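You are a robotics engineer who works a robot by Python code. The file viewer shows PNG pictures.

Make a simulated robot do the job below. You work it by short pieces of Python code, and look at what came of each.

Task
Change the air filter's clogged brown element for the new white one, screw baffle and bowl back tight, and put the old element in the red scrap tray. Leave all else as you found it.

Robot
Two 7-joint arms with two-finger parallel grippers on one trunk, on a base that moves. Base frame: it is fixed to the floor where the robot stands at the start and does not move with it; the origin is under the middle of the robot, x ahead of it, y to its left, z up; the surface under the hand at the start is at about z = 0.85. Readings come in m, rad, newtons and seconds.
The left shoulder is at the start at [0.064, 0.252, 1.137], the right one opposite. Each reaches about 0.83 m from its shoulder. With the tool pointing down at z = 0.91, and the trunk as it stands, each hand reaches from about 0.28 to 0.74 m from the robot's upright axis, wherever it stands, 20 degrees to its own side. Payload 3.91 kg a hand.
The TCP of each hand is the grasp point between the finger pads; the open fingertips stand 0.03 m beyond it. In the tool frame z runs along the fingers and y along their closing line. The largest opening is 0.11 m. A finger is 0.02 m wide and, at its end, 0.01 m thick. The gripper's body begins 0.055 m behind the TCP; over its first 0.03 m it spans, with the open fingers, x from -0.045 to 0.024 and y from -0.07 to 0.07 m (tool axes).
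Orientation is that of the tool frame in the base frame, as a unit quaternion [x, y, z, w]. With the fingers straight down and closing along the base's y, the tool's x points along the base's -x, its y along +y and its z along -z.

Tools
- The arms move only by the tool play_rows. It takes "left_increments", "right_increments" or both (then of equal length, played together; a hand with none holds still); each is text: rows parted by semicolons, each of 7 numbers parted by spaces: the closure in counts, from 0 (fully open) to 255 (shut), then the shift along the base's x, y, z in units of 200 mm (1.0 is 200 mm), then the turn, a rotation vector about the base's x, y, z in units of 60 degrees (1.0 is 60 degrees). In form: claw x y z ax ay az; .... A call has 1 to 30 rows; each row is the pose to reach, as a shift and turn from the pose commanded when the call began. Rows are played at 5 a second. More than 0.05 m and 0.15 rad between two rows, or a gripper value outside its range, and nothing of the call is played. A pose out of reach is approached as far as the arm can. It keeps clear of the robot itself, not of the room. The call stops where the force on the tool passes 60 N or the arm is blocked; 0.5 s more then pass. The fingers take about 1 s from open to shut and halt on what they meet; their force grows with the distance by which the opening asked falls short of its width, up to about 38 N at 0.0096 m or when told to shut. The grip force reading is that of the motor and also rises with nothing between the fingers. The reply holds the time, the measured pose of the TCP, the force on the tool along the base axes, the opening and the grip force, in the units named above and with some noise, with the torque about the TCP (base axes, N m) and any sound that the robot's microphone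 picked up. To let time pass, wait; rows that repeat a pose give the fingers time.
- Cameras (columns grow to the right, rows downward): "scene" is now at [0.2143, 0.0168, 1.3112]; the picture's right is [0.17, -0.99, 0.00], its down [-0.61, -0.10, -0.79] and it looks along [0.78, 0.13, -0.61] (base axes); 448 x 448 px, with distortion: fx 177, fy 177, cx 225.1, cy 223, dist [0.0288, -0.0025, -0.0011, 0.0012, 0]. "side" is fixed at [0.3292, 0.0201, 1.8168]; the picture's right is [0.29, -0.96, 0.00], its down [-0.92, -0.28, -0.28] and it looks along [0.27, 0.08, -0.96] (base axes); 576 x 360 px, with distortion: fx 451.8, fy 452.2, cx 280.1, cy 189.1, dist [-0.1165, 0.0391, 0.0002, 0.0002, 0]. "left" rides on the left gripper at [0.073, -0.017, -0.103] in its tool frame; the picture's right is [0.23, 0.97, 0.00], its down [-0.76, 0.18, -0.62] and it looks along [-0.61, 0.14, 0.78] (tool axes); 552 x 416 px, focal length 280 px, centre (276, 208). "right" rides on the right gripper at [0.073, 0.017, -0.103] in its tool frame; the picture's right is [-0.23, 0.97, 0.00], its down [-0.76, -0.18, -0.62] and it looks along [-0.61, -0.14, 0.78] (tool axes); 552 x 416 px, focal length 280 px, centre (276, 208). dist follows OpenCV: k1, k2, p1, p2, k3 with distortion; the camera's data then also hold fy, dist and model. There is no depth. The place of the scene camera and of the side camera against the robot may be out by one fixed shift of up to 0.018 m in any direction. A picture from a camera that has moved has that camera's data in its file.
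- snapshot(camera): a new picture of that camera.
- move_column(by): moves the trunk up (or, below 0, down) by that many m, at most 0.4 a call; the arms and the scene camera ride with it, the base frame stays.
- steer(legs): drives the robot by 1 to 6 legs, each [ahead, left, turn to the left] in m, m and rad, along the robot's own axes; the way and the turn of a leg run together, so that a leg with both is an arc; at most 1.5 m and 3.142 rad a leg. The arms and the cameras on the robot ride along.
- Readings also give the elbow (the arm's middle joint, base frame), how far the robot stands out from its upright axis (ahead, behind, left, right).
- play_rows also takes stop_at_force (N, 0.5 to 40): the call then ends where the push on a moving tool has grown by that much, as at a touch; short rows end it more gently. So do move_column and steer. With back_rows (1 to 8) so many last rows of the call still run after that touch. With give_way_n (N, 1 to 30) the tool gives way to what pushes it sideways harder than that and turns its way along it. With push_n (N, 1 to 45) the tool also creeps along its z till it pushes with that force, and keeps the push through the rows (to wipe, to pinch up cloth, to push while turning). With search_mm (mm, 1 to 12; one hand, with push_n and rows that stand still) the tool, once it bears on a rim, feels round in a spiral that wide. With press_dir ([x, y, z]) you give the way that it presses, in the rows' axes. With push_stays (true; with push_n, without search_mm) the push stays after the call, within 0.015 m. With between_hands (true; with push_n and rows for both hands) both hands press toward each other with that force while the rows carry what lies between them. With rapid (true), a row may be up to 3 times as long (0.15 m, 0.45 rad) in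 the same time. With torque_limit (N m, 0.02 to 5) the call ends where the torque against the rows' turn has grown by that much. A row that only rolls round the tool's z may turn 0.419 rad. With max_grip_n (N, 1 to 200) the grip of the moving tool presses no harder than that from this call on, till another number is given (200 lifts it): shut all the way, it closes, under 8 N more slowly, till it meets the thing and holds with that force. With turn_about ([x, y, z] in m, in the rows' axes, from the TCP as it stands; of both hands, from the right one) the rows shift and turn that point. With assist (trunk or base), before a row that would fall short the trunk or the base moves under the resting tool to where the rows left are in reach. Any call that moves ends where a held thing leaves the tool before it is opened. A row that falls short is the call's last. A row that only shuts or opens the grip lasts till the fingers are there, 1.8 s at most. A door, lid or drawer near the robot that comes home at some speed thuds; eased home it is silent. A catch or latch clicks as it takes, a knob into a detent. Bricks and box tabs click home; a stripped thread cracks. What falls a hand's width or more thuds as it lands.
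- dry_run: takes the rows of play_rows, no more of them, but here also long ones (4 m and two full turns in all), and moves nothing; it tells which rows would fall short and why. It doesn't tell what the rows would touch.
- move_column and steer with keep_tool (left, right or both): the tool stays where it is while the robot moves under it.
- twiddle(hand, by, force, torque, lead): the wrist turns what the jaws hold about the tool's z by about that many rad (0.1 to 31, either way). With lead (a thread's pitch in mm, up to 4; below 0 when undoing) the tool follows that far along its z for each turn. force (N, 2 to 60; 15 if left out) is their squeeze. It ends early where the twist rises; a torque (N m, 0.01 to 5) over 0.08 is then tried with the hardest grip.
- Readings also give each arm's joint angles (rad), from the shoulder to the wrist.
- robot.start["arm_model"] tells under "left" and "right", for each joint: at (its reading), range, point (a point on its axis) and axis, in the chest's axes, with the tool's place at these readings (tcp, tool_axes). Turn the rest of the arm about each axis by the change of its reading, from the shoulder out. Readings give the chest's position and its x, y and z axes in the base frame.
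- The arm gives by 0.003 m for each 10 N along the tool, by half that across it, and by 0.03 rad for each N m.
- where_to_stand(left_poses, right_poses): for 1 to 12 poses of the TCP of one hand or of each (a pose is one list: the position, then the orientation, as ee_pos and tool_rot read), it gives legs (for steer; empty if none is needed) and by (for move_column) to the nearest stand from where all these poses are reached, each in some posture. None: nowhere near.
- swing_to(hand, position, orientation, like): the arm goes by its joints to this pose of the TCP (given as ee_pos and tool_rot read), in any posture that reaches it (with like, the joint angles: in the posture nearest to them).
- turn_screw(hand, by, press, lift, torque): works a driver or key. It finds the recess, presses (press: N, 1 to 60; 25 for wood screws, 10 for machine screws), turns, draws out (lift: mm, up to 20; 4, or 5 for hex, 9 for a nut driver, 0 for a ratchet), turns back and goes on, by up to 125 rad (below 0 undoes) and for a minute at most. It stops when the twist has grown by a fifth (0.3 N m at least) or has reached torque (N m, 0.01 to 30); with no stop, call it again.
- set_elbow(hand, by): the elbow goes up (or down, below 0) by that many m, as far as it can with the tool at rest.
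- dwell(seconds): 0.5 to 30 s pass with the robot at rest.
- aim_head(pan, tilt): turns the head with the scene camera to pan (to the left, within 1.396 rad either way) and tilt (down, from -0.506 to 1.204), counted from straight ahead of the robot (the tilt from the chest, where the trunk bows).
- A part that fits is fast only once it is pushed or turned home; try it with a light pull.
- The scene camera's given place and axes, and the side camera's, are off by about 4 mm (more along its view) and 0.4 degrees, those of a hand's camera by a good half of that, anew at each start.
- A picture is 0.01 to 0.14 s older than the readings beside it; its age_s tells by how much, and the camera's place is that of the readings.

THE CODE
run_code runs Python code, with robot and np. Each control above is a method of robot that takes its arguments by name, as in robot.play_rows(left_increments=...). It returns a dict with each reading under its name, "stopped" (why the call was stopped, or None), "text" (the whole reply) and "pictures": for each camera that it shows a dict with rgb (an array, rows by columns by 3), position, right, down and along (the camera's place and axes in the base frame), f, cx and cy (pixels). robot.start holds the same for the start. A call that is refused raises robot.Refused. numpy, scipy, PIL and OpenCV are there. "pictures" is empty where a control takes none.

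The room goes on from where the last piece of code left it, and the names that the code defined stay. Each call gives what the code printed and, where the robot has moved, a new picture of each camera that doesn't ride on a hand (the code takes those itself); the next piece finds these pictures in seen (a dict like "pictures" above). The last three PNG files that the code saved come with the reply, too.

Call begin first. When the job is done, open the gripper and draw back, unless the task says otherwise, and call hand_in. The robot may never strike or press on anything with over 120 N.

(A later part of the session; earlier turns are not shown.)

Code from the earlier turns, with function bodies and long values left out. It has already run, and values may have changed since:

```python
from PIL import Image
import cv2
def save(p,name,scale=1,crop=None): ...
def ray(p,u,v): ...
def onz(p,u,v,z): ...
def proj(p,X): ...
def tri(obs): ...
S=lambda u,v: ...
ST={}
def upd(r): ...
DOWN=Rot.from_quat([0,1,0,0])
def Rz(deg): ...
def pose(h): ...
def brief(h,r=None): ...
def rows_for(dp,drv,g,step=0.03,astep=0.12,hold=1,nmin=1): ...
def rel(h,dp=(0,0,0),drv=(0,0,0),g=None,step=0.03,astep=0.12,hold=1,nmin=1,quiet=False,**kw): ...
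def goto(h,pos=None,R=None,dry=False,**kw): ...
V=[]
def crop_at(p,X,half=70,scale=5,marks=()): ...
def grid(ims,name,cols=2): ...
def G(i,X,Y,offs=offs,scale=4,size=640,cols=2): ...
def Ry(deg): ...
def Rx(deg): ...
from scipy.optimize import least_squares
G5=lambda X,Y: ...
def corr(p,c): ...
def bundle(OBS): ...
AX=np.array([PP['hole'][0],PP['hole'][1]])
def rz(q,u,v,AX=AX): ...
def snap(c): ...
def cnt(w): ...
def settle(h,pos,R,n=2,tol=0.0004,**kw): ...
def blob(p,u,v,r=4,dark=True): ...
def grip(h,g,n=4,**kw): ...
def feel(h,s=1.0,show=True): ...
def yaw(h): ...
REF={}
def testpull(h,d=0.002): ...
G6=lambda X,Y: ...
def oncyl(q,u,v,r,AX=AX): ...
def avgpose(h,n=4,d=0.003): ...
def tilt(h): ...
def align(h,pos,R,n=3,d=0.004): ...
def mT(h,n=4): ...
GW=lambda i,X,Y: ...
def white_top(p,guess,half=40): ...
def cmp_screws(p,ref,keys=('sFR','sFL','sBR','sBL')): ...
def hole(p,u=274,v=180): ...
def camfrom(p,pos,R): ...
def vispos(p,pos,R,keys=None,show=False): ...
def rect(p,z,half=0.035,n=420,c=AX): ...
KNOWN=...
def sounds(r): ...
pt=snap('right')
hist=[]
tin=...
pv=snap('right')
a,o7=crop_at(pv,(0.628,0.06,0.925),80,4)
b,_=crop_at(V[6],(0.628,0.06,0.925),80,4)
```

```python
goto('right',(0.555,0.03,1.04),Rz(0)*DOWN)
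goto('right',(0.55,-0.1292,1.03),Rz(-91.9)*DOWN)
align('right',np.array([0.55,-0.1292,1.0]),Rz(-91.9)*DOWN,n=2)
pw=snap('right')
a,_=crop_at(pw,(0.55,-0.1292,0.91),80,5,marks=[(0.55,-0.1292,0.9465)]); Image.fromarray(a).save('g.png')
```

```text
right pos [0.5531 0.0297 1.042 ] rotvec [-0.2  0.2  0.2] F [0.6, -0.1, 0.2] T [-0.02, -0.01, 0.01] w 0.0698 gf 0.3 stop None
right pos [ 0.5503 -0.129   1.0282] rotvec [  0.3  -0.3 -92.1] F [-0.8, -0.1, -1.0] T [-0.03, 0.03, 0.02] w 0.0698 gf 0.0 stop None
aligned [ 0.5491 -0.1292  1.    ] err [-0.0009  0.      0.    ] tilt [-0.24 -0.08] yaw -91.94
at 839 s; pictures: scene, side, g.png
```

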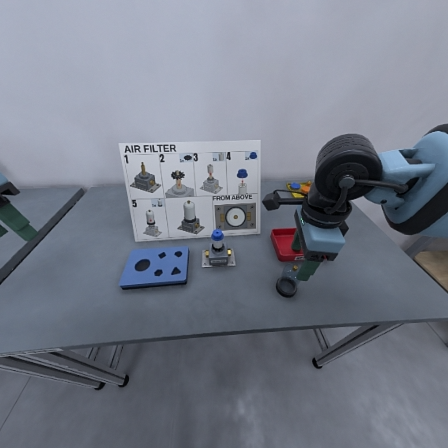

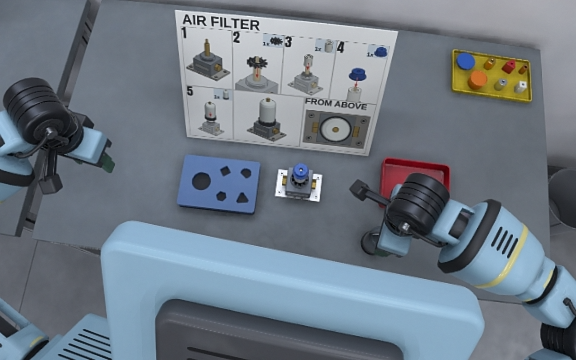

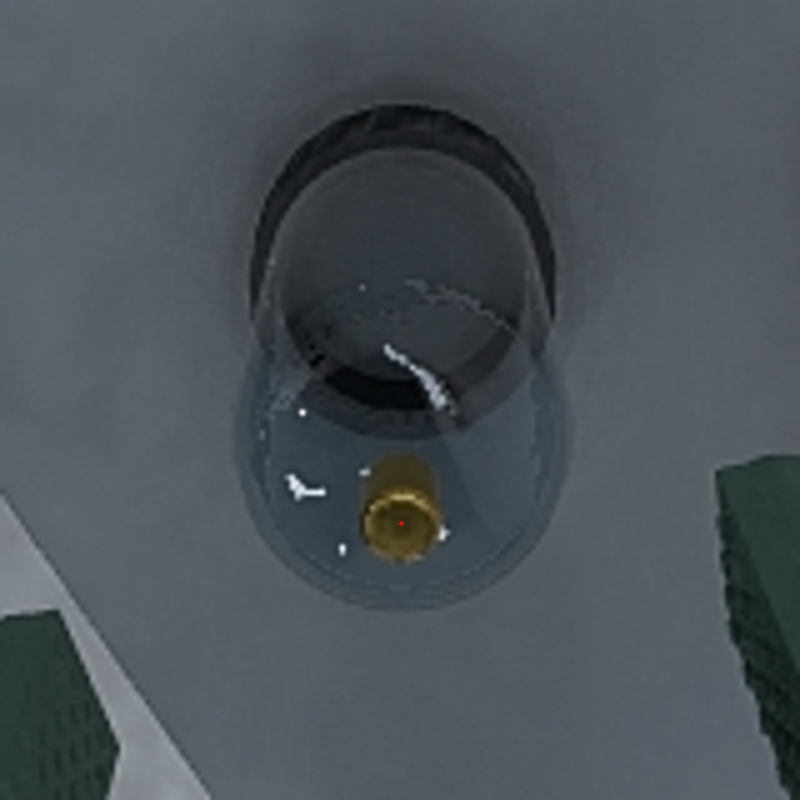

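```python
rel('right',(0.0005,0,-0.097),(-0.001,-0.002,0),step=0.008,stop_at_force=3); print(tilt('right'))
px=snap('right')
grip('right',255,max_grip_n=8); feel('right')
grip('right',cnt(0.058),n=3,max_grip_n=25)
goto('right',None,DOWN,astep=0.14,hold=2); print(tilt('right'))
grip('right',255,max_grip_n=25); feel('right')
py=snap('right')
grid([cv2.resize(x['rgb'][90:280,200:350],None,fx=3,fy=3,interpolation=cv2.INTER_CUBIC) for x in (px,py,REF['bowl_park'])],'g.png',3)
```

```text
right pos [ 0.55   -0.129   0.9032] rotvec [ -0.3   0.1 -91.9] F [0.4, 0.2, -0.7] T [0.02, 0.0, 0.03] w 0.0698 gf 0.0 stop None
[-0.24 -0.08]
right pos [ 0.5499 -0.129   0.9033] yaw -91.9 meanF [0.17, 0.06, -0.15] T [-0.01, 0.0, -0.01] w 0.0447 gf 10.1
right pos [ 0.5505 -0.129   0.9034] rotvec [ 0.1 -0.2  0.3] F [-0.2, -0.2, -0.5] T [-0.01, 0.0, 0.06] w 0.0582 gf 0.1 stop None
[0.23 0.12]
right pos [ 0.5505 -0.1289  0.9033] yaw 0.2 meanF [0.05, 0.0, 0.17] T [-0.05, -0.03, 0.01] w 0.0458 gf 22.3
at 854 s; pictures: scene, side, g.png
```

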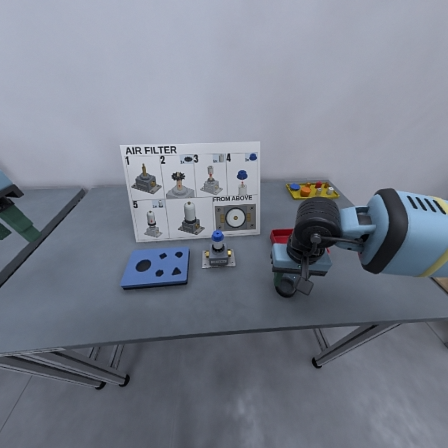

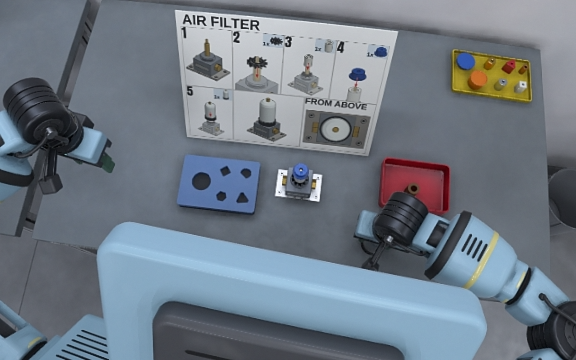

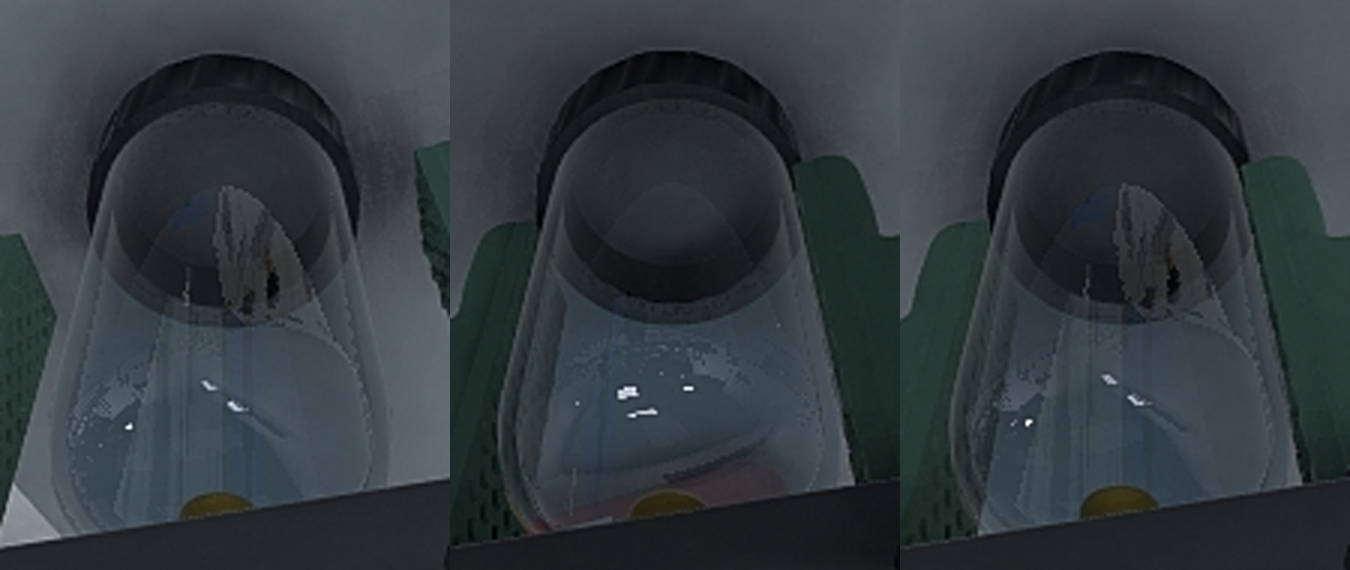

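```python
RB=pose('right')[1]
rel('right',(0,0,0.02),step=0.006)
rel('right',(0,0,0.125),step=0.02)
rel('right',(0.078,0.19,0),step=0.02)
rel('right',(0,0,-0.02),step=0.01,hold=2)
pz=snap('right'); v=vispos(pz,*pose('right'),show=True); print(pose('right')[0],v,tilt('right'))
save(pz,'r.png',2)
```

```text
right pos [ 0.5503 -0.1293  0.9211] rotvec [ 0.1 -0.2  0.2] F [0.3, 0.4, -0.3] T [0.02, -0.01, 0.0] w 0.0458 gf 22.4 stop None
right pos [ 0.5489 -0.1292  1.0477] rotvec [ 0.1 -0.2  0.3] F [0.4, 0.2, -0.3] T [0.02, 0.01, 0.03] w 0.0458 gf 22.0 stop None
right pos [0.6292 0.0606 1.0484] rotvec [ 0.1 -0.2  0.2] F [-0.7, 0.0, -0.9] T [0.04, 0.03, -0.02] w 0.0458 gf 22.5 stop None
right pos [0.6284 0.0617 1.0271] rotvec [ 0.1 -0.2  0.3] F [-0.3, -0.4, -0.6] T [-0.03, -0.02, -0.01] w 0.0458 gf 22.6 stop None
res [-0.02  0.04 -0.05 -0.01  0.07 -0.02  0.04]
[0.6284 0.0617 1.0271] [0.6279 0.0614 1.0273] [0.23 0.12]
at 861 s; pictures: scene, side, r.png
```

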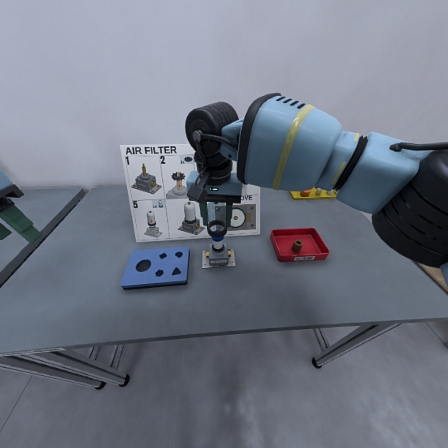

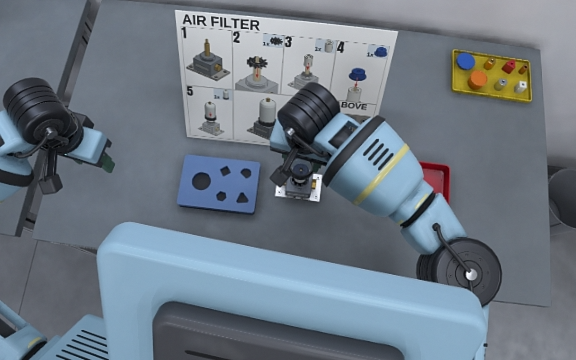

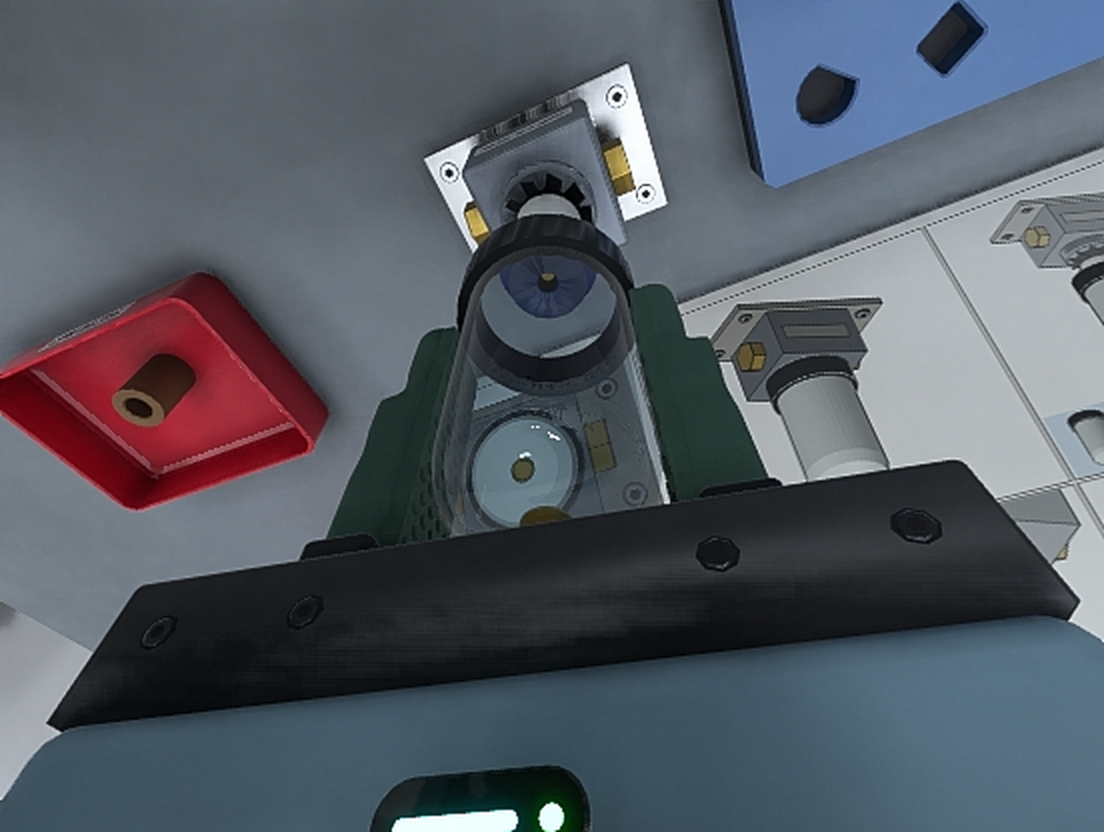

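```python
r=rel('right',(-0.0002,0,-0.055),step=0.004,stop_at_force=3)
pz=snap('right'); print(vispos(pz,*pose('right')),tilt('right'))
if not r['stopped']:
    r=rel('right',(0,0,-0.026),step=0.001,stop_at_force=3)
feel('right')
pz=snap('right'); print(vispos(pz,*pose('right')),tilt('right'),sounds(r))
save(pz,'r.png',2)
```

```text
right pos [0.6284 0.0605 0.9725] rotvec [ 0.1 -0.2  0.2] F [0.4, -0.5, -0.4] T [-0.01, -0.04, 0.01] w 0.0458 gf 22.6 stop None
[0.6274 0.0615 0.973 ] [0.23 0.12]
right pos [0.6299 0.0618 0.9518] rotvec [ 0.  -0.5  0.3] F [2.8, 0.6, -0.8] T [0.02, -0.05, -0.02] w 0.0458 gf 22.3 stop stopped in row 22 (right hand): the force on the tool changed by as much as was asked; the commanded pose now lies on the row's line, as far along as the tool got
right pos [0.63   0.0618 0.9518] yaw 0.3 meanF [2.4, 0.4, 0.19] T [0.01, -0.25, 0.03] w 0.0458 gf 22.1
[0.6284 0.0614 0.9517] [0.46 0.  ] ["stopped in row 22 (right hand): the force on the tool changed by as much as was asked; the commanded pose now lies on the row's line, as far along as the tool got"]
at 870 s; pictures: scene, side, r.png
```

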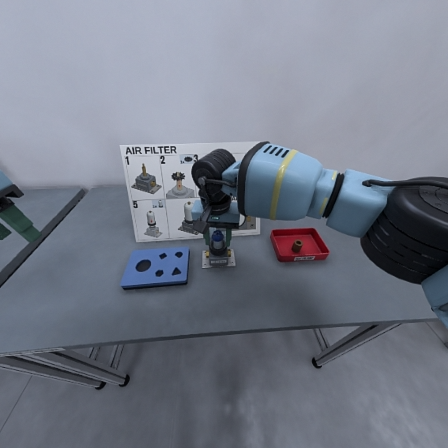

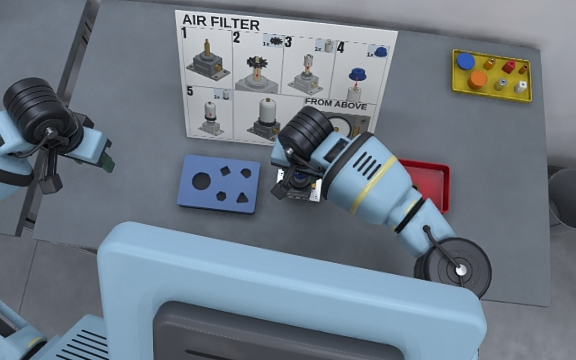

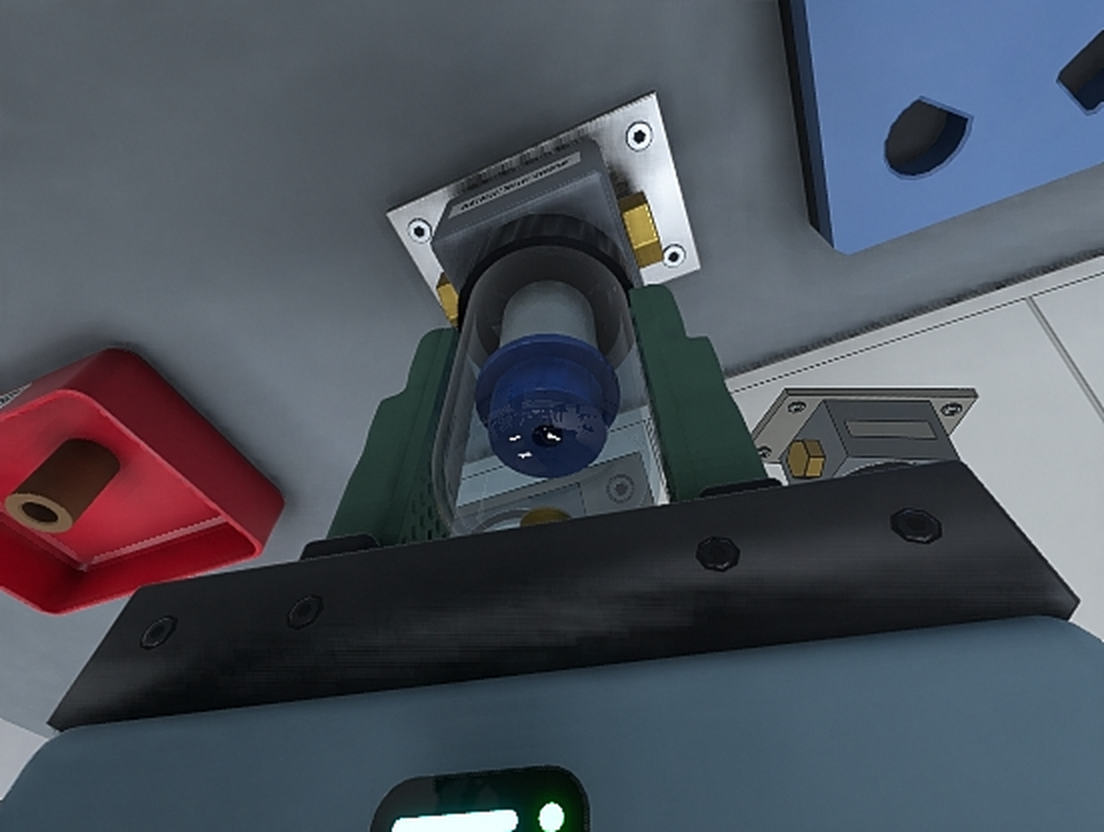

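```python
r=rel('right',(0.0007,0,-0.0013),hold=4,quiet=True); print(r['right_mean force'],mT('right',2),tilt('right'))
tin=0
for k in range(8):
    r=rel('right',(0,0,-0.0015/16),(0,0,-np.pi/8),astep=0.08,hold=1,quiet=True); tin+=np.pi/8
    print(round(tin,2),'yaw',round(yaw('right')),'F',r['right_contact_force'],'T',r['right_ft_torque'],'z',r['right_ee_pos'][2],tilt('right'),sounds(r))
    if abs(ST['right_ft_torque'][2])>0.2: break
print(testpull('right',0.003))
```

```text
[-0.04, -0.59, 2.43] [ 0.02  -0.245 -0.015] [0.46 0.  ]
0.39 yaw -22 F [-0.3, -1.3, 2.2] T [-0.03, -0.22, 0.04] z 0.9517 [ 0.45 -0.09] []
0.79 yaw -45 F [0.2, -2.1, 3.7] T [-0.27, -0.01, 0.01] z 0.9516 [ 0.38 -0.28] []
1.18 yaw -68 F [0.8, -0.6, 3.9] T [-0.32, -0.01, 0.05] z 0.9507 [ 0.25 -0.45] []
1.57 yaw -90 F [0.8, 0.0, 4.5] T [-0.3, -0.03, 0.04] z 0.9506 [ 0.   -0.32] []
1.96 yaw -113 F [-1.9, -1.3, 3.7] T [-0.21, -0.04, 0.02] z 0.9505 [-0.16 -0.38] []
2.36 yaw -135 F [-2.2, -0.5, 2.8] T [0.03, -0.01, 0.07] z 0.9516 [-0.23 -0.34] []
2.75 yaw -157 F [-0.3, 0.1, 3.2] T [-0.07, 0.26, 0.02] z 0.9515 [-0.43 -0.2 ] []
3.14 yaw 180 F [-1.6, -1.3, 4.2] T [0.0, 0.18, 0.05] z 0.9514 [-0.34  0.  ] []
([-2.08, 0.02, -4.71], 0.9514)
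at 884 s; pictures: scene, side
```

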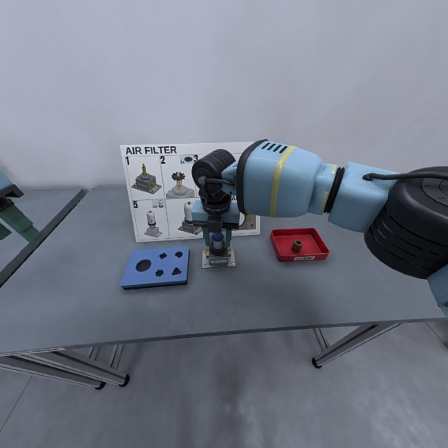

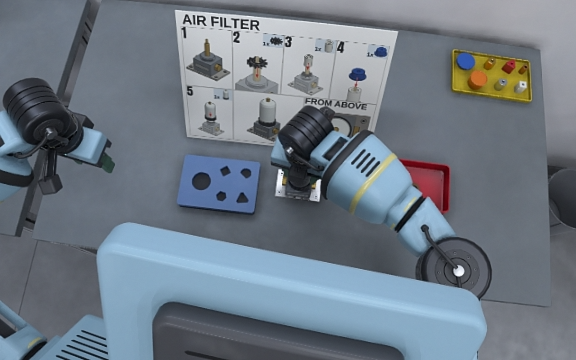

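```python
rel('right',(-0.0003,0,0.0013),hold=1,quiet=True)
stop=False
for s in range(4):
    grip('right',cnt(0.056),n=3)
    rel('right',drv=(0,0,np.pi),astep=0.3,hold=1,quiet=True)
    if s==0: rel('right',drv=np.radians([-0.1,0.2,0]),hold=1,quiet=True)
    grip('right',255,max_grip_n=25)
    for k in range(2):
        r=rel('right',(0,0,-0.000375),(0,0,-np.pi/2),astep=0.1,hold=1,quiet=True,torque_limit=0.25); tin+=np.pi/2
        print(round(tin,2),'yaw',round(yaw('right')),'F',r['right_contact_force'],'T',r['right_ft_torque'],'z',r['right_ee_pos'][2],tilt('right'),sounds(r))
        if r['stopped']: stop=True; break
    if stop: break
save(snap('right'),'r.png',2)
```

```text
4.71 yaw -90 F [0.8, 0.2, -0.7] T [-0.02, 0.0, 0.03] z 0.9502 [ 0.24 -0.08] []
6.28 yaw -180 F [-0.5, 0.6, 0.4] T [-0.02, -0.01, 0.05] z 0.9498 [ 0.   -0.11] []
7.85 yaw -90 F [-0.3, -0.7, 0.1] T [0.02, 0.01, 0.07] z 0.9488 [0. 0.] []
9.42 yaw -180 F [-2.9, -1.2, 0.0] T [-0.01, -0.04, 0.01] z 0.9496 [0.11 0.  ] []
11.0 yaw -90 F [-0.4, -0.1, 0.1] T [-0.02, 0.0, 0.08] z 0.9484 [0.16 0.  ] []
12.57 yaw -180 F [-0.3, -0.8, 0.2] T [-0.01, -0.04, 0.06] z 0.9481 [ 0.   -0.11] []
14.14 yaw -90 F [0.3, 0.6, 0.6] T [-0.03, 0.01, 0.04] z 0.9479 [-0.08  0.08] []
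15.71 yaw -180 F [0.2, -0.2, 0.5] T [0.02, 0.04, 0.04] z 0.9476 [-0.    0.11] []
at 934 s; pictures: scene, side, r.png
```

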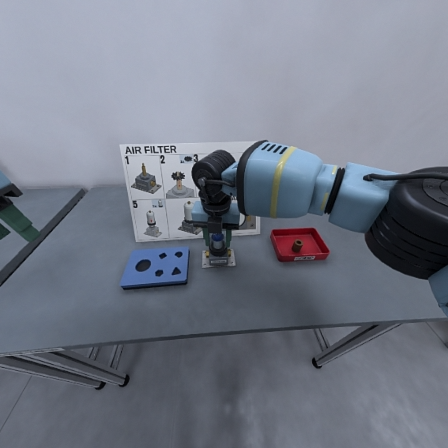

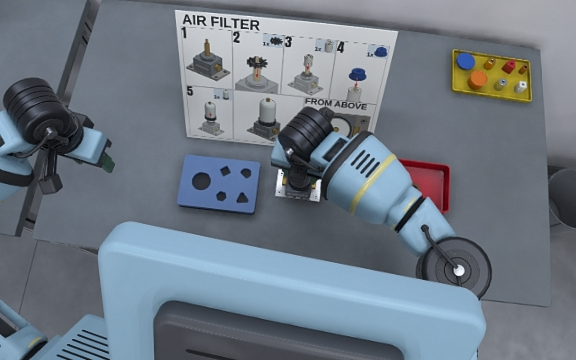

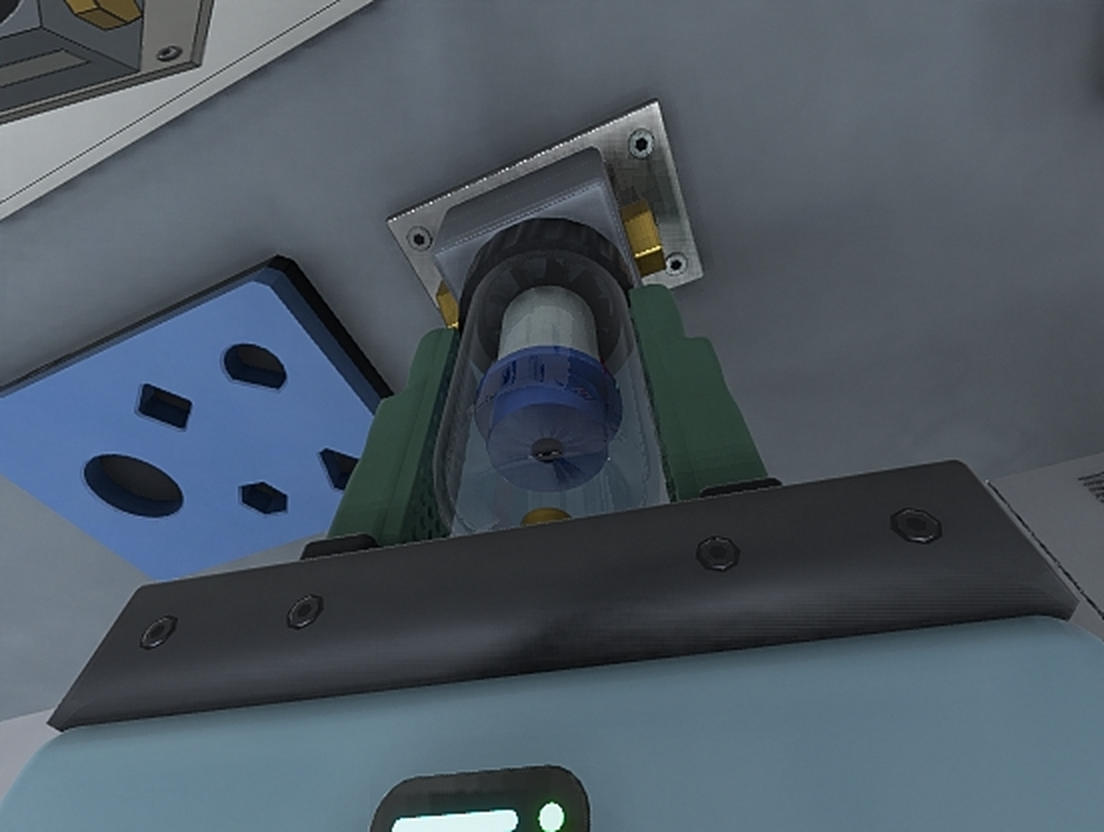

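```python
done=False
for s in range(3):
    grip('right',cnt(0.056),n=3)
    rel('right',drv=(0,0,np.pi if s==0 else used),astep=0.3,hold=1,quiet=True)
    grip('right',255,max_grip_n=200)
    hist=[]; used=0; t=0
    while used<3.9:
        d=0.1 if t<0.13 else (0.04 if t<0.3 else 0.015)
        r=rel('right',(0,0,-0.0015*d/6.283),(0,0,-d),astep=0.05,hold=1,quiet=True); tin+=d; used+=d
        t=r['right_ft_torque'][2]; hist.append((round(tin,2),t))
        if sounds(r): print(sounds(r)); done=True; break
        if t>0.62 or (len(hist)>=3 and np.mean([h[1] for h in hist[-3:]])>0.52): done=True; break
    print(hist)
    if done: break
brief('right')
```

```text
[(15.81, 0.04), (15.91, 0.05), (16.01, 0.03), (16.11, 0.05), (16.21, 0.04), (16.31, 0.0), (16.41, 0.06), (16.51, 0.07), (16.61, 0.03), (16.71, 0.07), (16.81, 0.07), (16.91, 0.04), (17.01, -0.01), (17.11, 0.03), (17.21, 0.02), (17.31, 0.06), (17.41, 0.07), (17.51, 0.04), (17.61, 0.06), (17.71, 0.07), (17.81, 0.02), (17.91, 0.08), (18.01, 0.07), (18.11, 0.06), (18.21, 0.04), (18.31, 0.05), (18.41, 0.1), (18.51, 0.18), (18.55, 0.22), (18.59, 0.24), (18.63, 0.27), (18.67, 0.32), (18.68, 0.33), (18.7, 0.36), (18.71, 0.38), (18.73, 0.35), (18.74, 0.37), (18.76, 0.35), (18.77, 0.41), (18.79, 0.42), (18.8, 0.38), (18.82, 0.38), (18.83, 0.38), (18.85, 0.42), (18.86, 0.57), (18.88, 1.12)]
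right pos [0.6286 0.0613 0.9459] rotvec [  -0.2   -0.2 -179.7] F [-0.2, -0.6, -2.2] T [0.01, 0.02, 1.12] w 0.045 gf 38.0 stop None
at 968 s; pictures: scene, side
```

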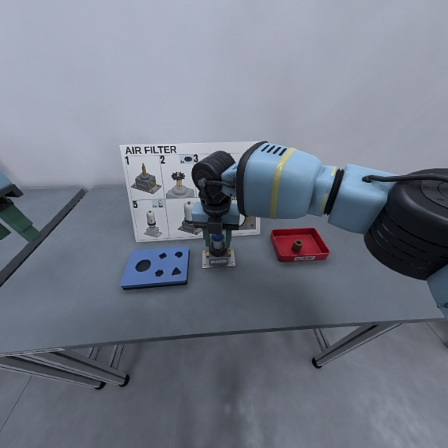

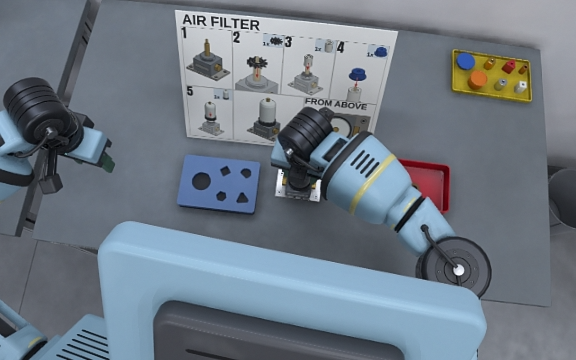

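```python
r=grip('right',cnt(0.06),n=4); print(sounds(r)); BOWL_IN=tin
A=V[6]; B=pv
ga=cv2.cvtColor(A['rgb'],cv2.COLOR_RGB2GRAY); gb=cv2.cvtColor(B['rgb'],cv2.COLOR_RGB2GRAY)
# card plane from earlier points
c1=np.array([0.6562+.012,0.345,0.85]);c2=np.array([0.7337+.012,-0.0677,0.85]);c3=np.array([0.8051+.012,0.3737,1.12])
nc=np.cross(c2-c1,c3-c1); nc/=np.linalg.norm(nc)
def onplane(p,u,v,c,n):
    o,d=ray(p,u,v); return o+d*((c-o)@n)/(d@n)
fn=np.array([np.cos(np.radians(9.7)),np.sin(np.radians(9.7)),0]); fc=np.array([*AX,0.88])-0.028*fn
pts=[]
def addregion(poly,fun,n=25):
    m=np.zeros_like(ga); cv2.fillPoly(m,[(np.array(poly)/2).astype(np.int32)],255)
    f=cv2.goodFeaturesToTrack(ga,n,0.03,5,mask=m)
    for u,v in f[:,0]: pts.append((u,v,fun(u,v)))
addregion([(780,200),(1090,100),(1090,430),(880,420)],lambda u,v:onplane(A,u,v,c1,nc),50)
addregion([(430,440),(680,410),(700,490),(420,520)],lambda u,v:onplane(A,u,v,c1,nc),30)
addregion([(330,290),(490,260),(500,410),(450,400),(440,320),(350,340)],lambda u,v:onplane(A,u,v,c1,nc),15)
addregion([(465,100),(590,70),(595,100),(468,132)],lambda u,v:onplane(A,u,v,fc,fn),15)
addregion([(375,60),(430,45),(430,115),(395,115)],lambda u,v:onz(A,u,v,0.854),4)
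addregion([(615,5),(668,5),(668,60),(615,60)],lambda u,v:onz(A,u,v,0.854),3)
addregion([(810,10),(1060,10),(1060,80),(810,110)],lambda u,v:onz(A,u,v,0.872),10)
p0=np.array([[p[0],p[1]] for p in pts],np.float32); X=np.array([p[2] for p in pts])
p1_,st,err=cv2.calcOpticalFlowPyrLK(ga,gb,p0,None,winSize=(11,11),maxLevel=1,criteria=(3,50,0.001))
def rs(c): 
    q=corr(A,c); return np.concatenate([proj(q,x)-p for x,p in zip(X,p1_)])
s=least_squares(rs,np.zeros(6),x_scale=0.001,loss='soft_l1',f_scale=0.1); print(len(X),s.x,'median res',np.median(abs(s.fun)))
qB=corr(A,s.x)
def blueness(p): 
    a=p['rgb'].astype(np.float32); return a[...,2]-a[...,0]
def shift(ia,ib,box,guess):
    x0,y0,x1,y1=box; yy,xx=np.mgrid[y0:y1,x0:x1].astype(np.float32)
    from scipy.ndimage import map_coordinates,gaussian_filter
    ia=gaussian_filter(ia,0.8); ib=gaussian_filter(ib,0.8)
    f=lambda d:(map_coordinates(ib,[yy+d[1],xx+d[0]],order=3)*d[2]+d[3]-ia[y0:y1,x0:x1]).ravel()
    return least_squares(f,[*guess,1,0],diff_step=None,x_scale=[1,1,1,50],jac='3-point').x[:2]
for name,z,box in [('top',0.958,(266,177,314,199))]:
    Xb=np.array([*AX,z]); pred=proj(qB,Xb)-proj(A,Xb); got=shift(blueness(A).astype(float),blueness(B).astype(float),box,pred)
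    per=proj(qB,Xb+[0,0,.001])-proj(qB,Xb)
    print(name,'pred',pred,'got',got,'px/mm',per,'dz mm',(got-pred)@per/(per@per))
```

```text
[]
124 [ 0.0012  0.0005  0.0002 -0.0029 -0.0051 -0.0004] median res 0.079936767728924
top pred [-0.196  -1.5503] got [-0.0902 -1.6531] px/mm [0.2358 1.3762] dz mm -0.05980606445139788
at 970 s; pictures: scene, side
```

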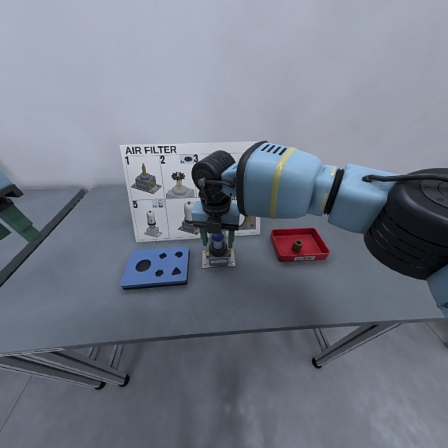

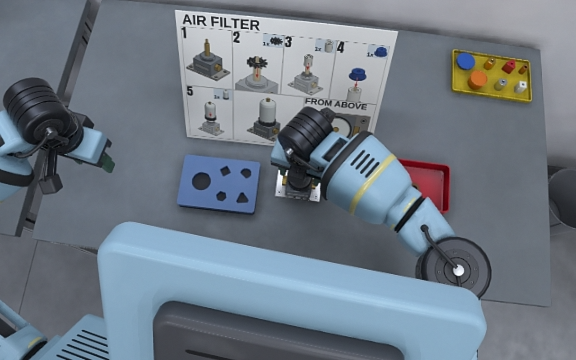

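```python
grip('right',255,max_grip_n=200)
tot=0; hist=[]
for d in [0.02]*4+[0.1]*6:
    r=rel('right',(0,0,0.0015*d/6.283),(0,0,d),astep=0.05,hold=1,quiet=True); tot+=d; hist.append((round(tot,2),r['right_ft_torque'][2]))
print(hist)
d=np.pi-tot; rel('right',(0,0,0.0015*d/6.283),(0,0,d),astep=0.14,hold=1); tot+=d
for s in range(5):
    grip('right',cnt(0.056),n=3)
    rel('right',drv=(0,0,-np.pi),astep=0.3,hold=1,quiet=True)
    grip('right',255,max_grip_n=25)
    r=rel('right',(0,0,0.00075),(0,0,np.pi),astep=0.14,hold=1,quiet=True); tot+=np.pi
    print(round(tot,2),r['right_contact_force'],r['right_ft_torque'],r['right_ee_pos'],sounds(r))
r=rel('right',(0,0,0.0001),(0,0,0.4),astep=0.1,hold=1); tot+=0.4
print(testpull('right'))
```

```text
[(0.02, -0.42), (0.04, -0.39), (0.06, -0.38), (0.08, -0.42), (0.18, -0.37), (0.28, -0.23), (0.38, -0.18), (0.48, -0.08), (0.58, -0.03), (0.68, -0.07)]
right pos [0.6292 0.0615 0.948 ] rotvec [ 0.1 -0.1 -1.5] F [0.1, 0.1, -0.3] T [-0.05, 0.01, -0.06] w 0.0452 gf 38.0 stop None
6.28 [0.1, -0.3, -0.8] [-0.01, -0.01, -0.02] [0.6279, 0.0606, 0.9496] []
9.42 [-0.5, 0.1, 0.4] [0.0, -0.01, -0.07] [0.6275, 0.0616, 0.95] []
12.57 [0.3, -0.8, 0.2] [-0.01, 0.0, -0.03] [0.6285, 0.061, 0.9507] []
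15.71 [-0.4, 0.1, 1.0] [0.03, -0.04, -0.07] [0.6285, 0.0604, 0.9504] []
18.85 [-0.6, 0.1, -0.1] [0.01, -0.03, 0.01] [0.629, 0.0599, 0.9512] []
right pos [0.6288 0.0598 0.9514] rotvec [ 0.1 -0.1 21.1] F [0.2, 0.5, -1.2] T [0.04, 0.01, 0.02] w 0.0457 gf 21.7 stop None
([0.27, -0.26, -0.48], 0.9543)
at 1036 s; pictures: scene, side
```

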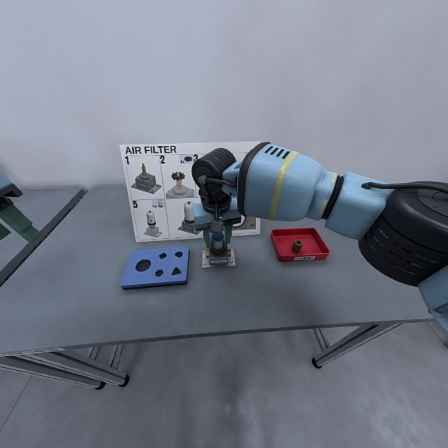

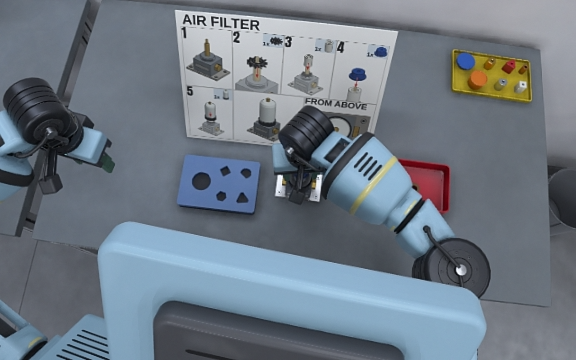

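```python
rel('right',(0,0,0.03),step=0.005,stop_at_force=5)
rel('right',(0,0,0.065),step=0.01,stop_at_force=5)
goto('right',pose('right')[0]+[-0.078,-0.19,0],DOWN,step=0.02)
rel('right',(0,0,-0.12),step=0.02,stop_at_force=6)
r=rel('right',(0,0,-0.035),step=0.002,stop_at_force=2.5)
feel('right'); print(tilt('right'))
if r['stopped']:
    BOWL_PARK=pose('right'); REF['bowl_park2']=snap('right')
    grip('right',cnt(0.07),n=4)
    rel('right',(0,0,0.125),step=0.02)
    rel('right',(0.078,0.19,0),step=0.02,g=cnt(0.04))
    align('right',np.array([0.6283,0.0611,1.0]),DOWN,n=2)
    pz=snap('right'); print(vispos(pz,*pose('right')),tilt('right'))
```

```text
right pos [0.6288 0.06   0.9811] rotvec [ 0.1 -0.1 21.1] F [0.5, 1.3, -0.7] T [-0.03, -0.01, -0.01] w 0.0457 gf 21.7 stop None
right pos [0.6287 0.0608 1.047 ] rotvec [ 0.1 -0.1 21.1] F [-0.3, 0.4, -1.3] T [0.0, -0.01, -0.01] w 0.0457 gf 22.4 stop None
right pos [ 0.5504 -0.1295  1.0474] rotvec [0.  0.  0.5] F [0.0, -0.7, 0.4] T [-0.02, 0.01, -0.02] w 0.0457 gf 22.5 stop None
right pos [ 0.5501 -0.1303  0.9271] rotvec [0.  0.  0.5] F [-0.8, 0.4, -0.1] T [-0.01, -0.02, -0.01] w 0.0457 gf 22.1 stop None
right pos [ 0.5514 -0.1296  0.9025] rotvec [ 0.  -0.1  0.5] F [0.2, -0.2, 0.5] T [0.01, -0.05, 0.0] w 0.0457 gf 21.9 stop stopped in row 14 (right hand): the force on the tool changed by as much as was asked; the commanded pose now lies on the row's line, as far along as the tool got
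right pos [ 0.5513 -0.1296  0.9026] yaw 0.5 meanF [0.1, 0.2, 0.34] T [0.05, -0.01, 0.04] w 0.0457 gf 22.2
[0.11 0.  ]
right pos [ 0.5507 -0.1308  1.0285] rotvec [0.  0.1 0. ] F [0.6, 0.2, -1.5] T [0.0, 0.03, 0.01] w 0.0695 gf 0.0 stop None
right pos [0.6292 0.0601 1.0281] rotvec [-0.2  0.5  0.6] F [-0.4, -0.6, -0.2] T [0.0, 0.02, 0.02] w 0.0407 gf 0.0 stop None
aligned [0.6276 0.0617 0.9999] err [-0.0007  0.0006 -0.0001] tilt [0.   0.34] yaw -0.11
[0.6268 0.0621 0.9997] [0.   0.34]
at 1065 s; pictures: scene, side
```

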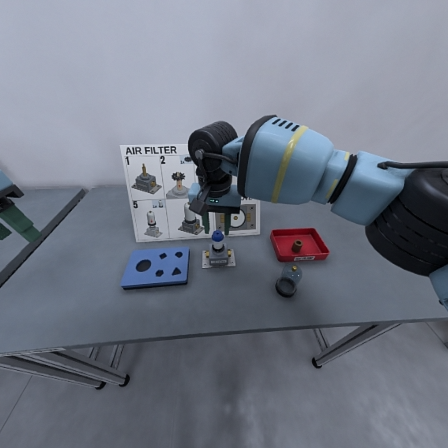

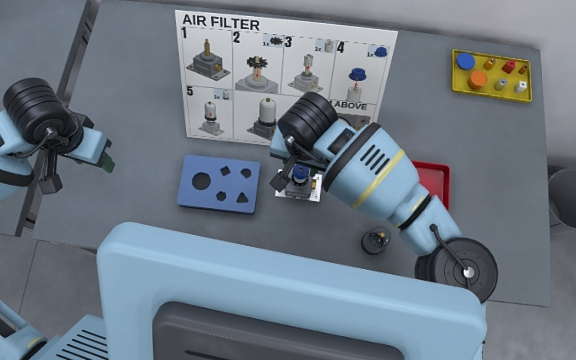

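```python
rel('right',(0.0008,-0.0006,-0.017),(np.radians(-0.25),0,0),step=0.004,stop_at_force=3)
pz=snap('right'); print(vispos(pz,*pose('right')),tilt('right'))
rel('right',drv=(0,0,np.radians(-150.9)),astep=0.3,hold=2)
grip('right',255,max_grip_n=200); feel('right'); print(hole(snap('right')))
th=26.191; PROF=[]; PICS=[(th,snap('right'))]
for k in range(100):
    d=0.015 if k<40 else 0.035
    r=rel('right',(0,0,0.001*d/6.283),drv=(0,0,d),hold=1,quiet=True); th-=d
    PROF.append((th,r['right_ft_torque'][2]))
    if sounds(r): print(sounds(r)); break
    if k in(19,39,59,79,99): PICS.append((th,snap('right')))
a=np.array(PROF)
for i in range(0,len(a),4): print(np.round(a[i:i+4,0].mean(),2),np.round(a[i:i+4,1].mean(),3),a[i:i+4,1])
grid([rect(x[1],0.908) for x in PICS],'g.png',3)
```

```text
right pos [0.6288 0.059  0.9828] rotvec [-0.2 -0.1 -0.1] F [-0.3, 0.1, -0.5] T [0.0, 0.02, -0.03] w 0.0407 gf 0.0 stop None
[0.6279 0.0612 0.9825] [ 0.11 -0.23]
right pos [0.629  0.0591 0.9829] rotvec [  -0.3    0.3 -151.4] F [-0.5, 0.4, 0.1] T [-0.01, 0.01, 0.03] w 0.0407 gf 0.1 stop None
right pos [0.629  0.0592 0.983 ] yaw -151.4 meanF [-0.18, 0.17, 0.22] T [0.03, 0.01, -0.06] w 0.0248 gf 37.8
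[273.7101 179.7111]
26.15 -0.155 [-0.14 -0.14 -0.17 -0.17]
26.09 -0.178 [-0.2  -0.21 -0.13 -0.17]
26.03 -0.19 [-0.22 -0.19 -0.18 -0.17]
25.97 -0.13 [-0.1  -0.1  -0.16 -0.16]
25.91 -0.12 [-0.18 -0.09 -0.11 -0.1 ]
25.85 -0.17 [-0.22 -0.17 -0.14 -0.15]
25.79 -0.122 [-0.15 -0.1  -0.13 -0.11]
25.73 -0.1 [-0.13 -0.12 -0.09 -0.06]
25.67 -0.11 [-0.15 -0.11 -0.09 -0.09]
25.61 -0.098 [-0.1  -0.1  -0.12 -0.07]
25.5 -0.118 [-0.11 -0.1  -0.15 -0.11]
25.36 -0.108 [-0.16 -0.07 -0.06 -0.14]
25.22 -0.07 [-0.09 -0.08 -0.05 -0.06]
25.08 -0.068 [-0.07 -0.1  -0.07 -0.03]
24.94 -0.065 [-0.05 -0.05 -0.06 -0.1 ]
24.8 -0.058 [-0.01 -0.04 -0.07 -0.11]
24.66 -0.038 [-0.06 -0.04  0.   -0.05]
24.52 -0.06 [-0.06 -0.06 -0.07 -0.05]
24.38 -0.038 [-0.05 -0.03 -0.01 -0.06]
24.24 -0.048 [-0.07 -0.06 -0.03 -0.03]
24.1 -0.065 [-0.04 -0.06 -0.13 -0.03]
23.96 -0.035 [-0.02 -0.06 -0.04 -0.02]
23.82 -0.038 [-0.02 -0.02 -0.05 -0.06]
23.68 -0.045 [-0.07 -0.04 -0.05 -0.02]
23.54 -0.015 [-0.04 -0.01  0.   -0.01]
at 1122 s; pictures: scene, side, g.png
```

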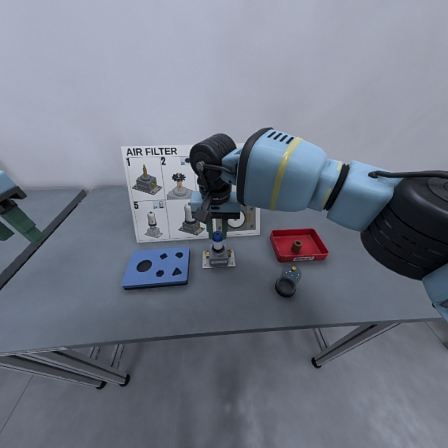

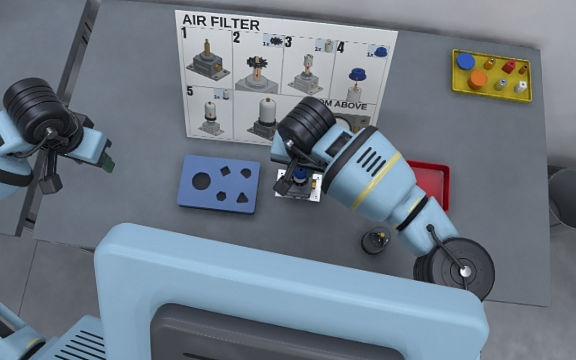

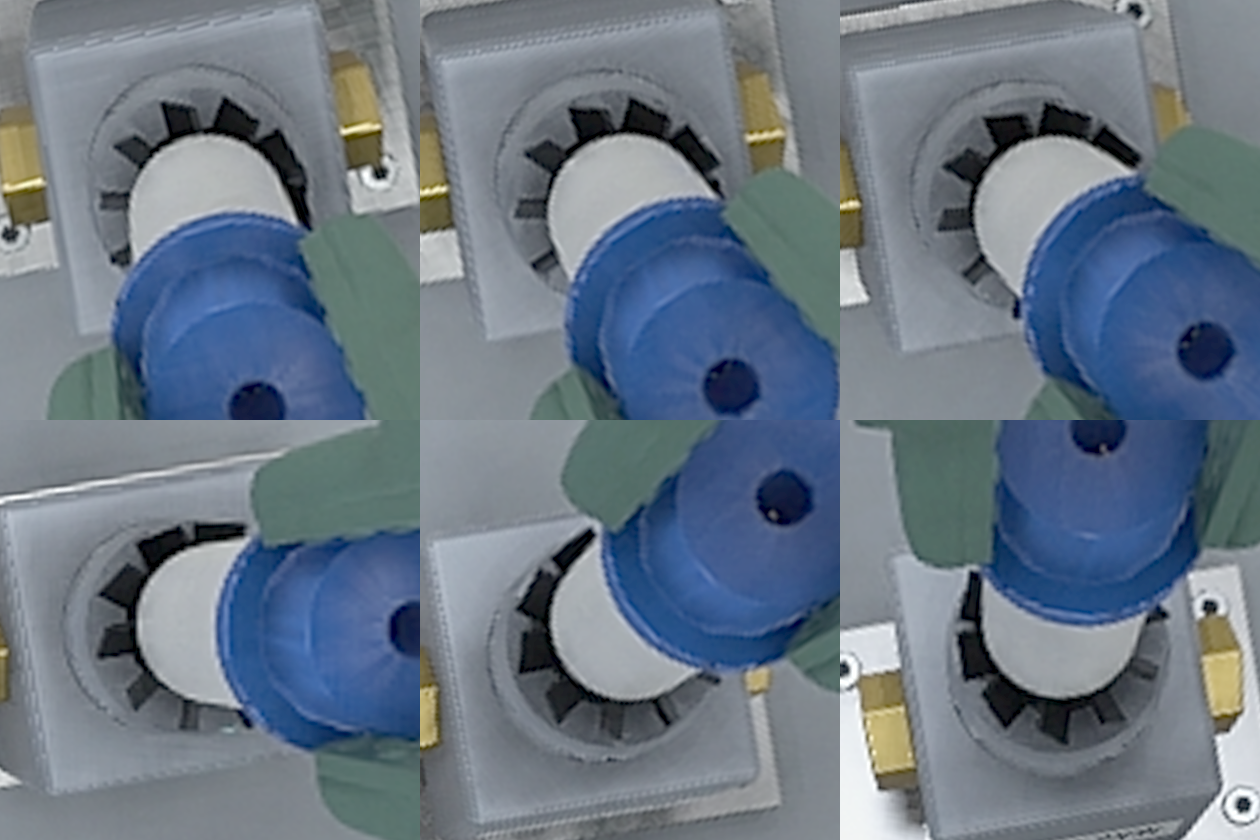

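```python
print(th,yaw('right'))
target=26.191-25.133
off=False
while th>target+1e-6 and not off:
    d=min(np.pi,th-target)
    grip('right',cnt(0.04),n=3)
    rel('right',drv=(0,0,-d),astep=0.3,hold=1,quiet=True)
    grip('right',255,max_grip_n=22)
    r=rel('right',(0,0,0.001*d/6.283),(0,0,d),astep=0.14,hold=1,quiet=True); th-=d
    f,z=testpull('right',0.0025)
    print('undone',round(26.191-th,2),r['right_contact_force'],r['right_ft_torque'],r['right_ee_pos'][2],'pull',f,z,sounds(r))
    if f[2]>-1.5: off=True
print(off,hole(snap('right')))
```

```text
23.490999999999968 3.6693311721590325
undone 5.84 [-3.3, -1.7, 1.5] [0.05, 0.02, -0.02] 0.9838 pull [-3.21, -0.45, -4.24] 0.9838 []
undone 8.98 [0.6, 0.4, 0.3] [0.0, -0.03, -0.01] 0.9847 pull [-0.59, 0.02, -5.31] 0.9847 []
undone 12.12 [-3.3, -1.0, -0.3] [0.01, 0.01, 0.0] 0.9849 pull [-1.55, -0.21, -7.3] 0.9849 []
undone 15.27 [0.0, 0.3, -0.1] [-0.02, 0.02, 0.0] 0.9855 pull [-0.94, 0.01, -7.84] 0.9855 []
undone 18.41 [-2.6, -0.6, 0.8] [0.01, 0.05, -0.02] 0.9845 pull [-2.69, -0.52, -5.84] 0.9845 []
undone 21.55 [-3.9, -0.2, -0.7] [0.07, -0.01, 0.0] 0.9857 pull [-3.48, 0.24, -4.16] 0.9857 []
undone 24.69 [-3.0, 0.3, -0.1] [0.01, 0.0, -0.01] 0.986 pull [-2.68, 0.37, -5.57] 0.986 []
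undone 25.13 [-1.2, 0.4, -0.7] [0.06, 0.02, 0.01] 0.9861 pull [-1.85, -0.11, -7.94] 0.9861 []
False [273.6963 179.1337]
at 1212 s; pictures: scene, side
```

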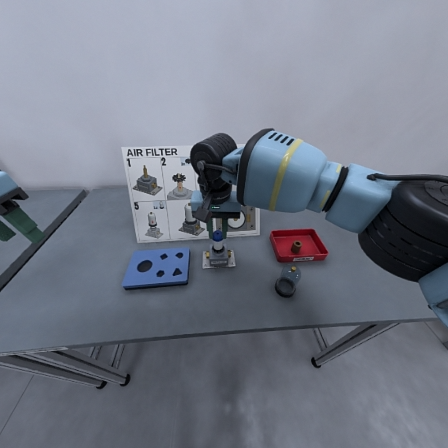

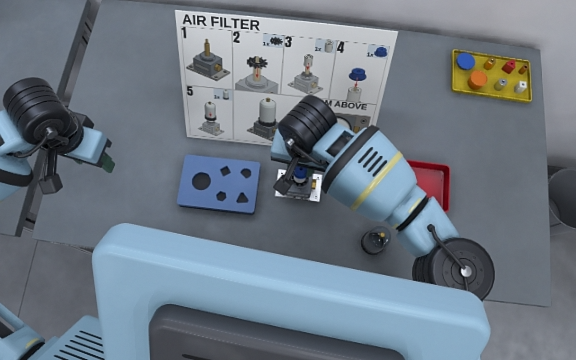

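```python
stop=False
for s in range(7):
    if s>0:
        grip('right',cnt(0.04),n=3)
        rel('right',(-0.0002,0,0) if s==1 else (0,0,0),drv=(0,0,np.pi),astep=0.3,hold=1,quiet=True)
        grip('right',255,max_grip_n=22)
    r=rel('right',(0,0,-0.0005),(0,0,-np.pi),astep=0.12,hold=1,quiet=True,torque_limit=0.2); th+=np.pi
    print(round(th,2),'yaw',round(yaw('right')),r['right_contact_force'],r['right_ft_torque'],r['right_ee_pos'][2],sounds(r))
    if r['stopped']: stop=True; break
if not stop:
    grip('right',cnt(0.04),n=3)
    rel('right',drv=(0,0,np.pi),astep=0.3,hold=1,quiet=True)
    grip('right',255,max_grip_n=200); print(hole(snap('right')))
    PROF2=[]
    while th<26.19:
        d=0.08 if th<25.0 else (0.03 if th<25.8 else 0.015)
        r=rel('right',(0,0,-0.001*d/6.283),drv=(0,0,-d),astep=0.05,hold=1,quiet=True); th+=d
        PROF2.append((th,r['right_ft_torque'][2]))
        if sounds(r): print(sounds(r)); break
        if PROF2[-1][1]>0.36 or (len(PROF2)>4 and np.mean([x[1] for x in PROF2[-4:]])>0.25): break
    a=np.array(PROF2)
    for i in range(0,len(a),4): print(np.round(a[i:i+4,0].mean(),2),np.round(a[i:i+4,1].mean(),3),a[i:i+4,1])
    print(th)
```

```text
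4.2 yaw -176 [-3.0, -0.7, 0.4] [-0.01, 0.04, 0.04] 0.9856 []
7.34 yaw -176 [0.9, -0.4, -0.4] [0.03, -0.03, 0.05] 0.9837 []
10.48 yaw -176 [0.5, 0.2, -0.1] [-0.04, -0.01, 0.0] 0.984 []
13.62 yaw -176 [-0.3, -0.4, -0.8] [-0.01, -0.03, 0.02] 0.9856 []
16.77 yaw -176 [0.1, 0.4, 0.3] [-0.01, 0.03, 0.0] 0.9829 []
19.91 yaw -176 [1.0, 0.7, 0.2] [-0.02, 0.01, 0.02] 0.9835 []
23.05 yaw -176 [-2.1, -0.6, -0.9] [-0.06, 0.12, 0.01] 0.983 []
[273.7582 179.7669]
23.25 0.01 [ 0.01 -0.02  0.04  0.01]
23.57 0.02 [0.03 0.03 0.01 0.01]
23.89 0.028 [0.05 0.   0.01 0.05]
24.21 0.01 [-0.02  0.05  0.    0.01]
24.53 0.052 [0.03 0.08 0.04 0.06]
24.85 0.065 [0.07 0.07 0.06 0.06]
25.09 0.082 [0.11 0.05 0.08 0.09]
25.21 0.103 [0.09 0.04 0.14 0.14]
25.33 0.12 [0.13 0.1  0.12 0.13]
25.45 0.128 [0.13 0.1  0.15 0.13]
25.57 0.145 [0.11 0.2  0.13 0.14]
25.69 0.155 [0.14 0.16 0.19 0.13]
25.81 0.178 [0.18 0.22 0.22 0.09]
25.88 0.158 [0.16 0.19 0.18 0.1 ]
25.94 0.165 [0.13 0.24 0.16 0.13]
26.0 0.165 [0.13 0.17 0.18 0.18]
26.06 0.215 [0.25 0.18 0.16 0.27]
26.12 0.21 [0.21 0.28 0.17 0.18]
26.18 0.212 [0.21 0.27 0.2  0.17]
26.204148575128553
at 1337 s; pictures: scene, side
```

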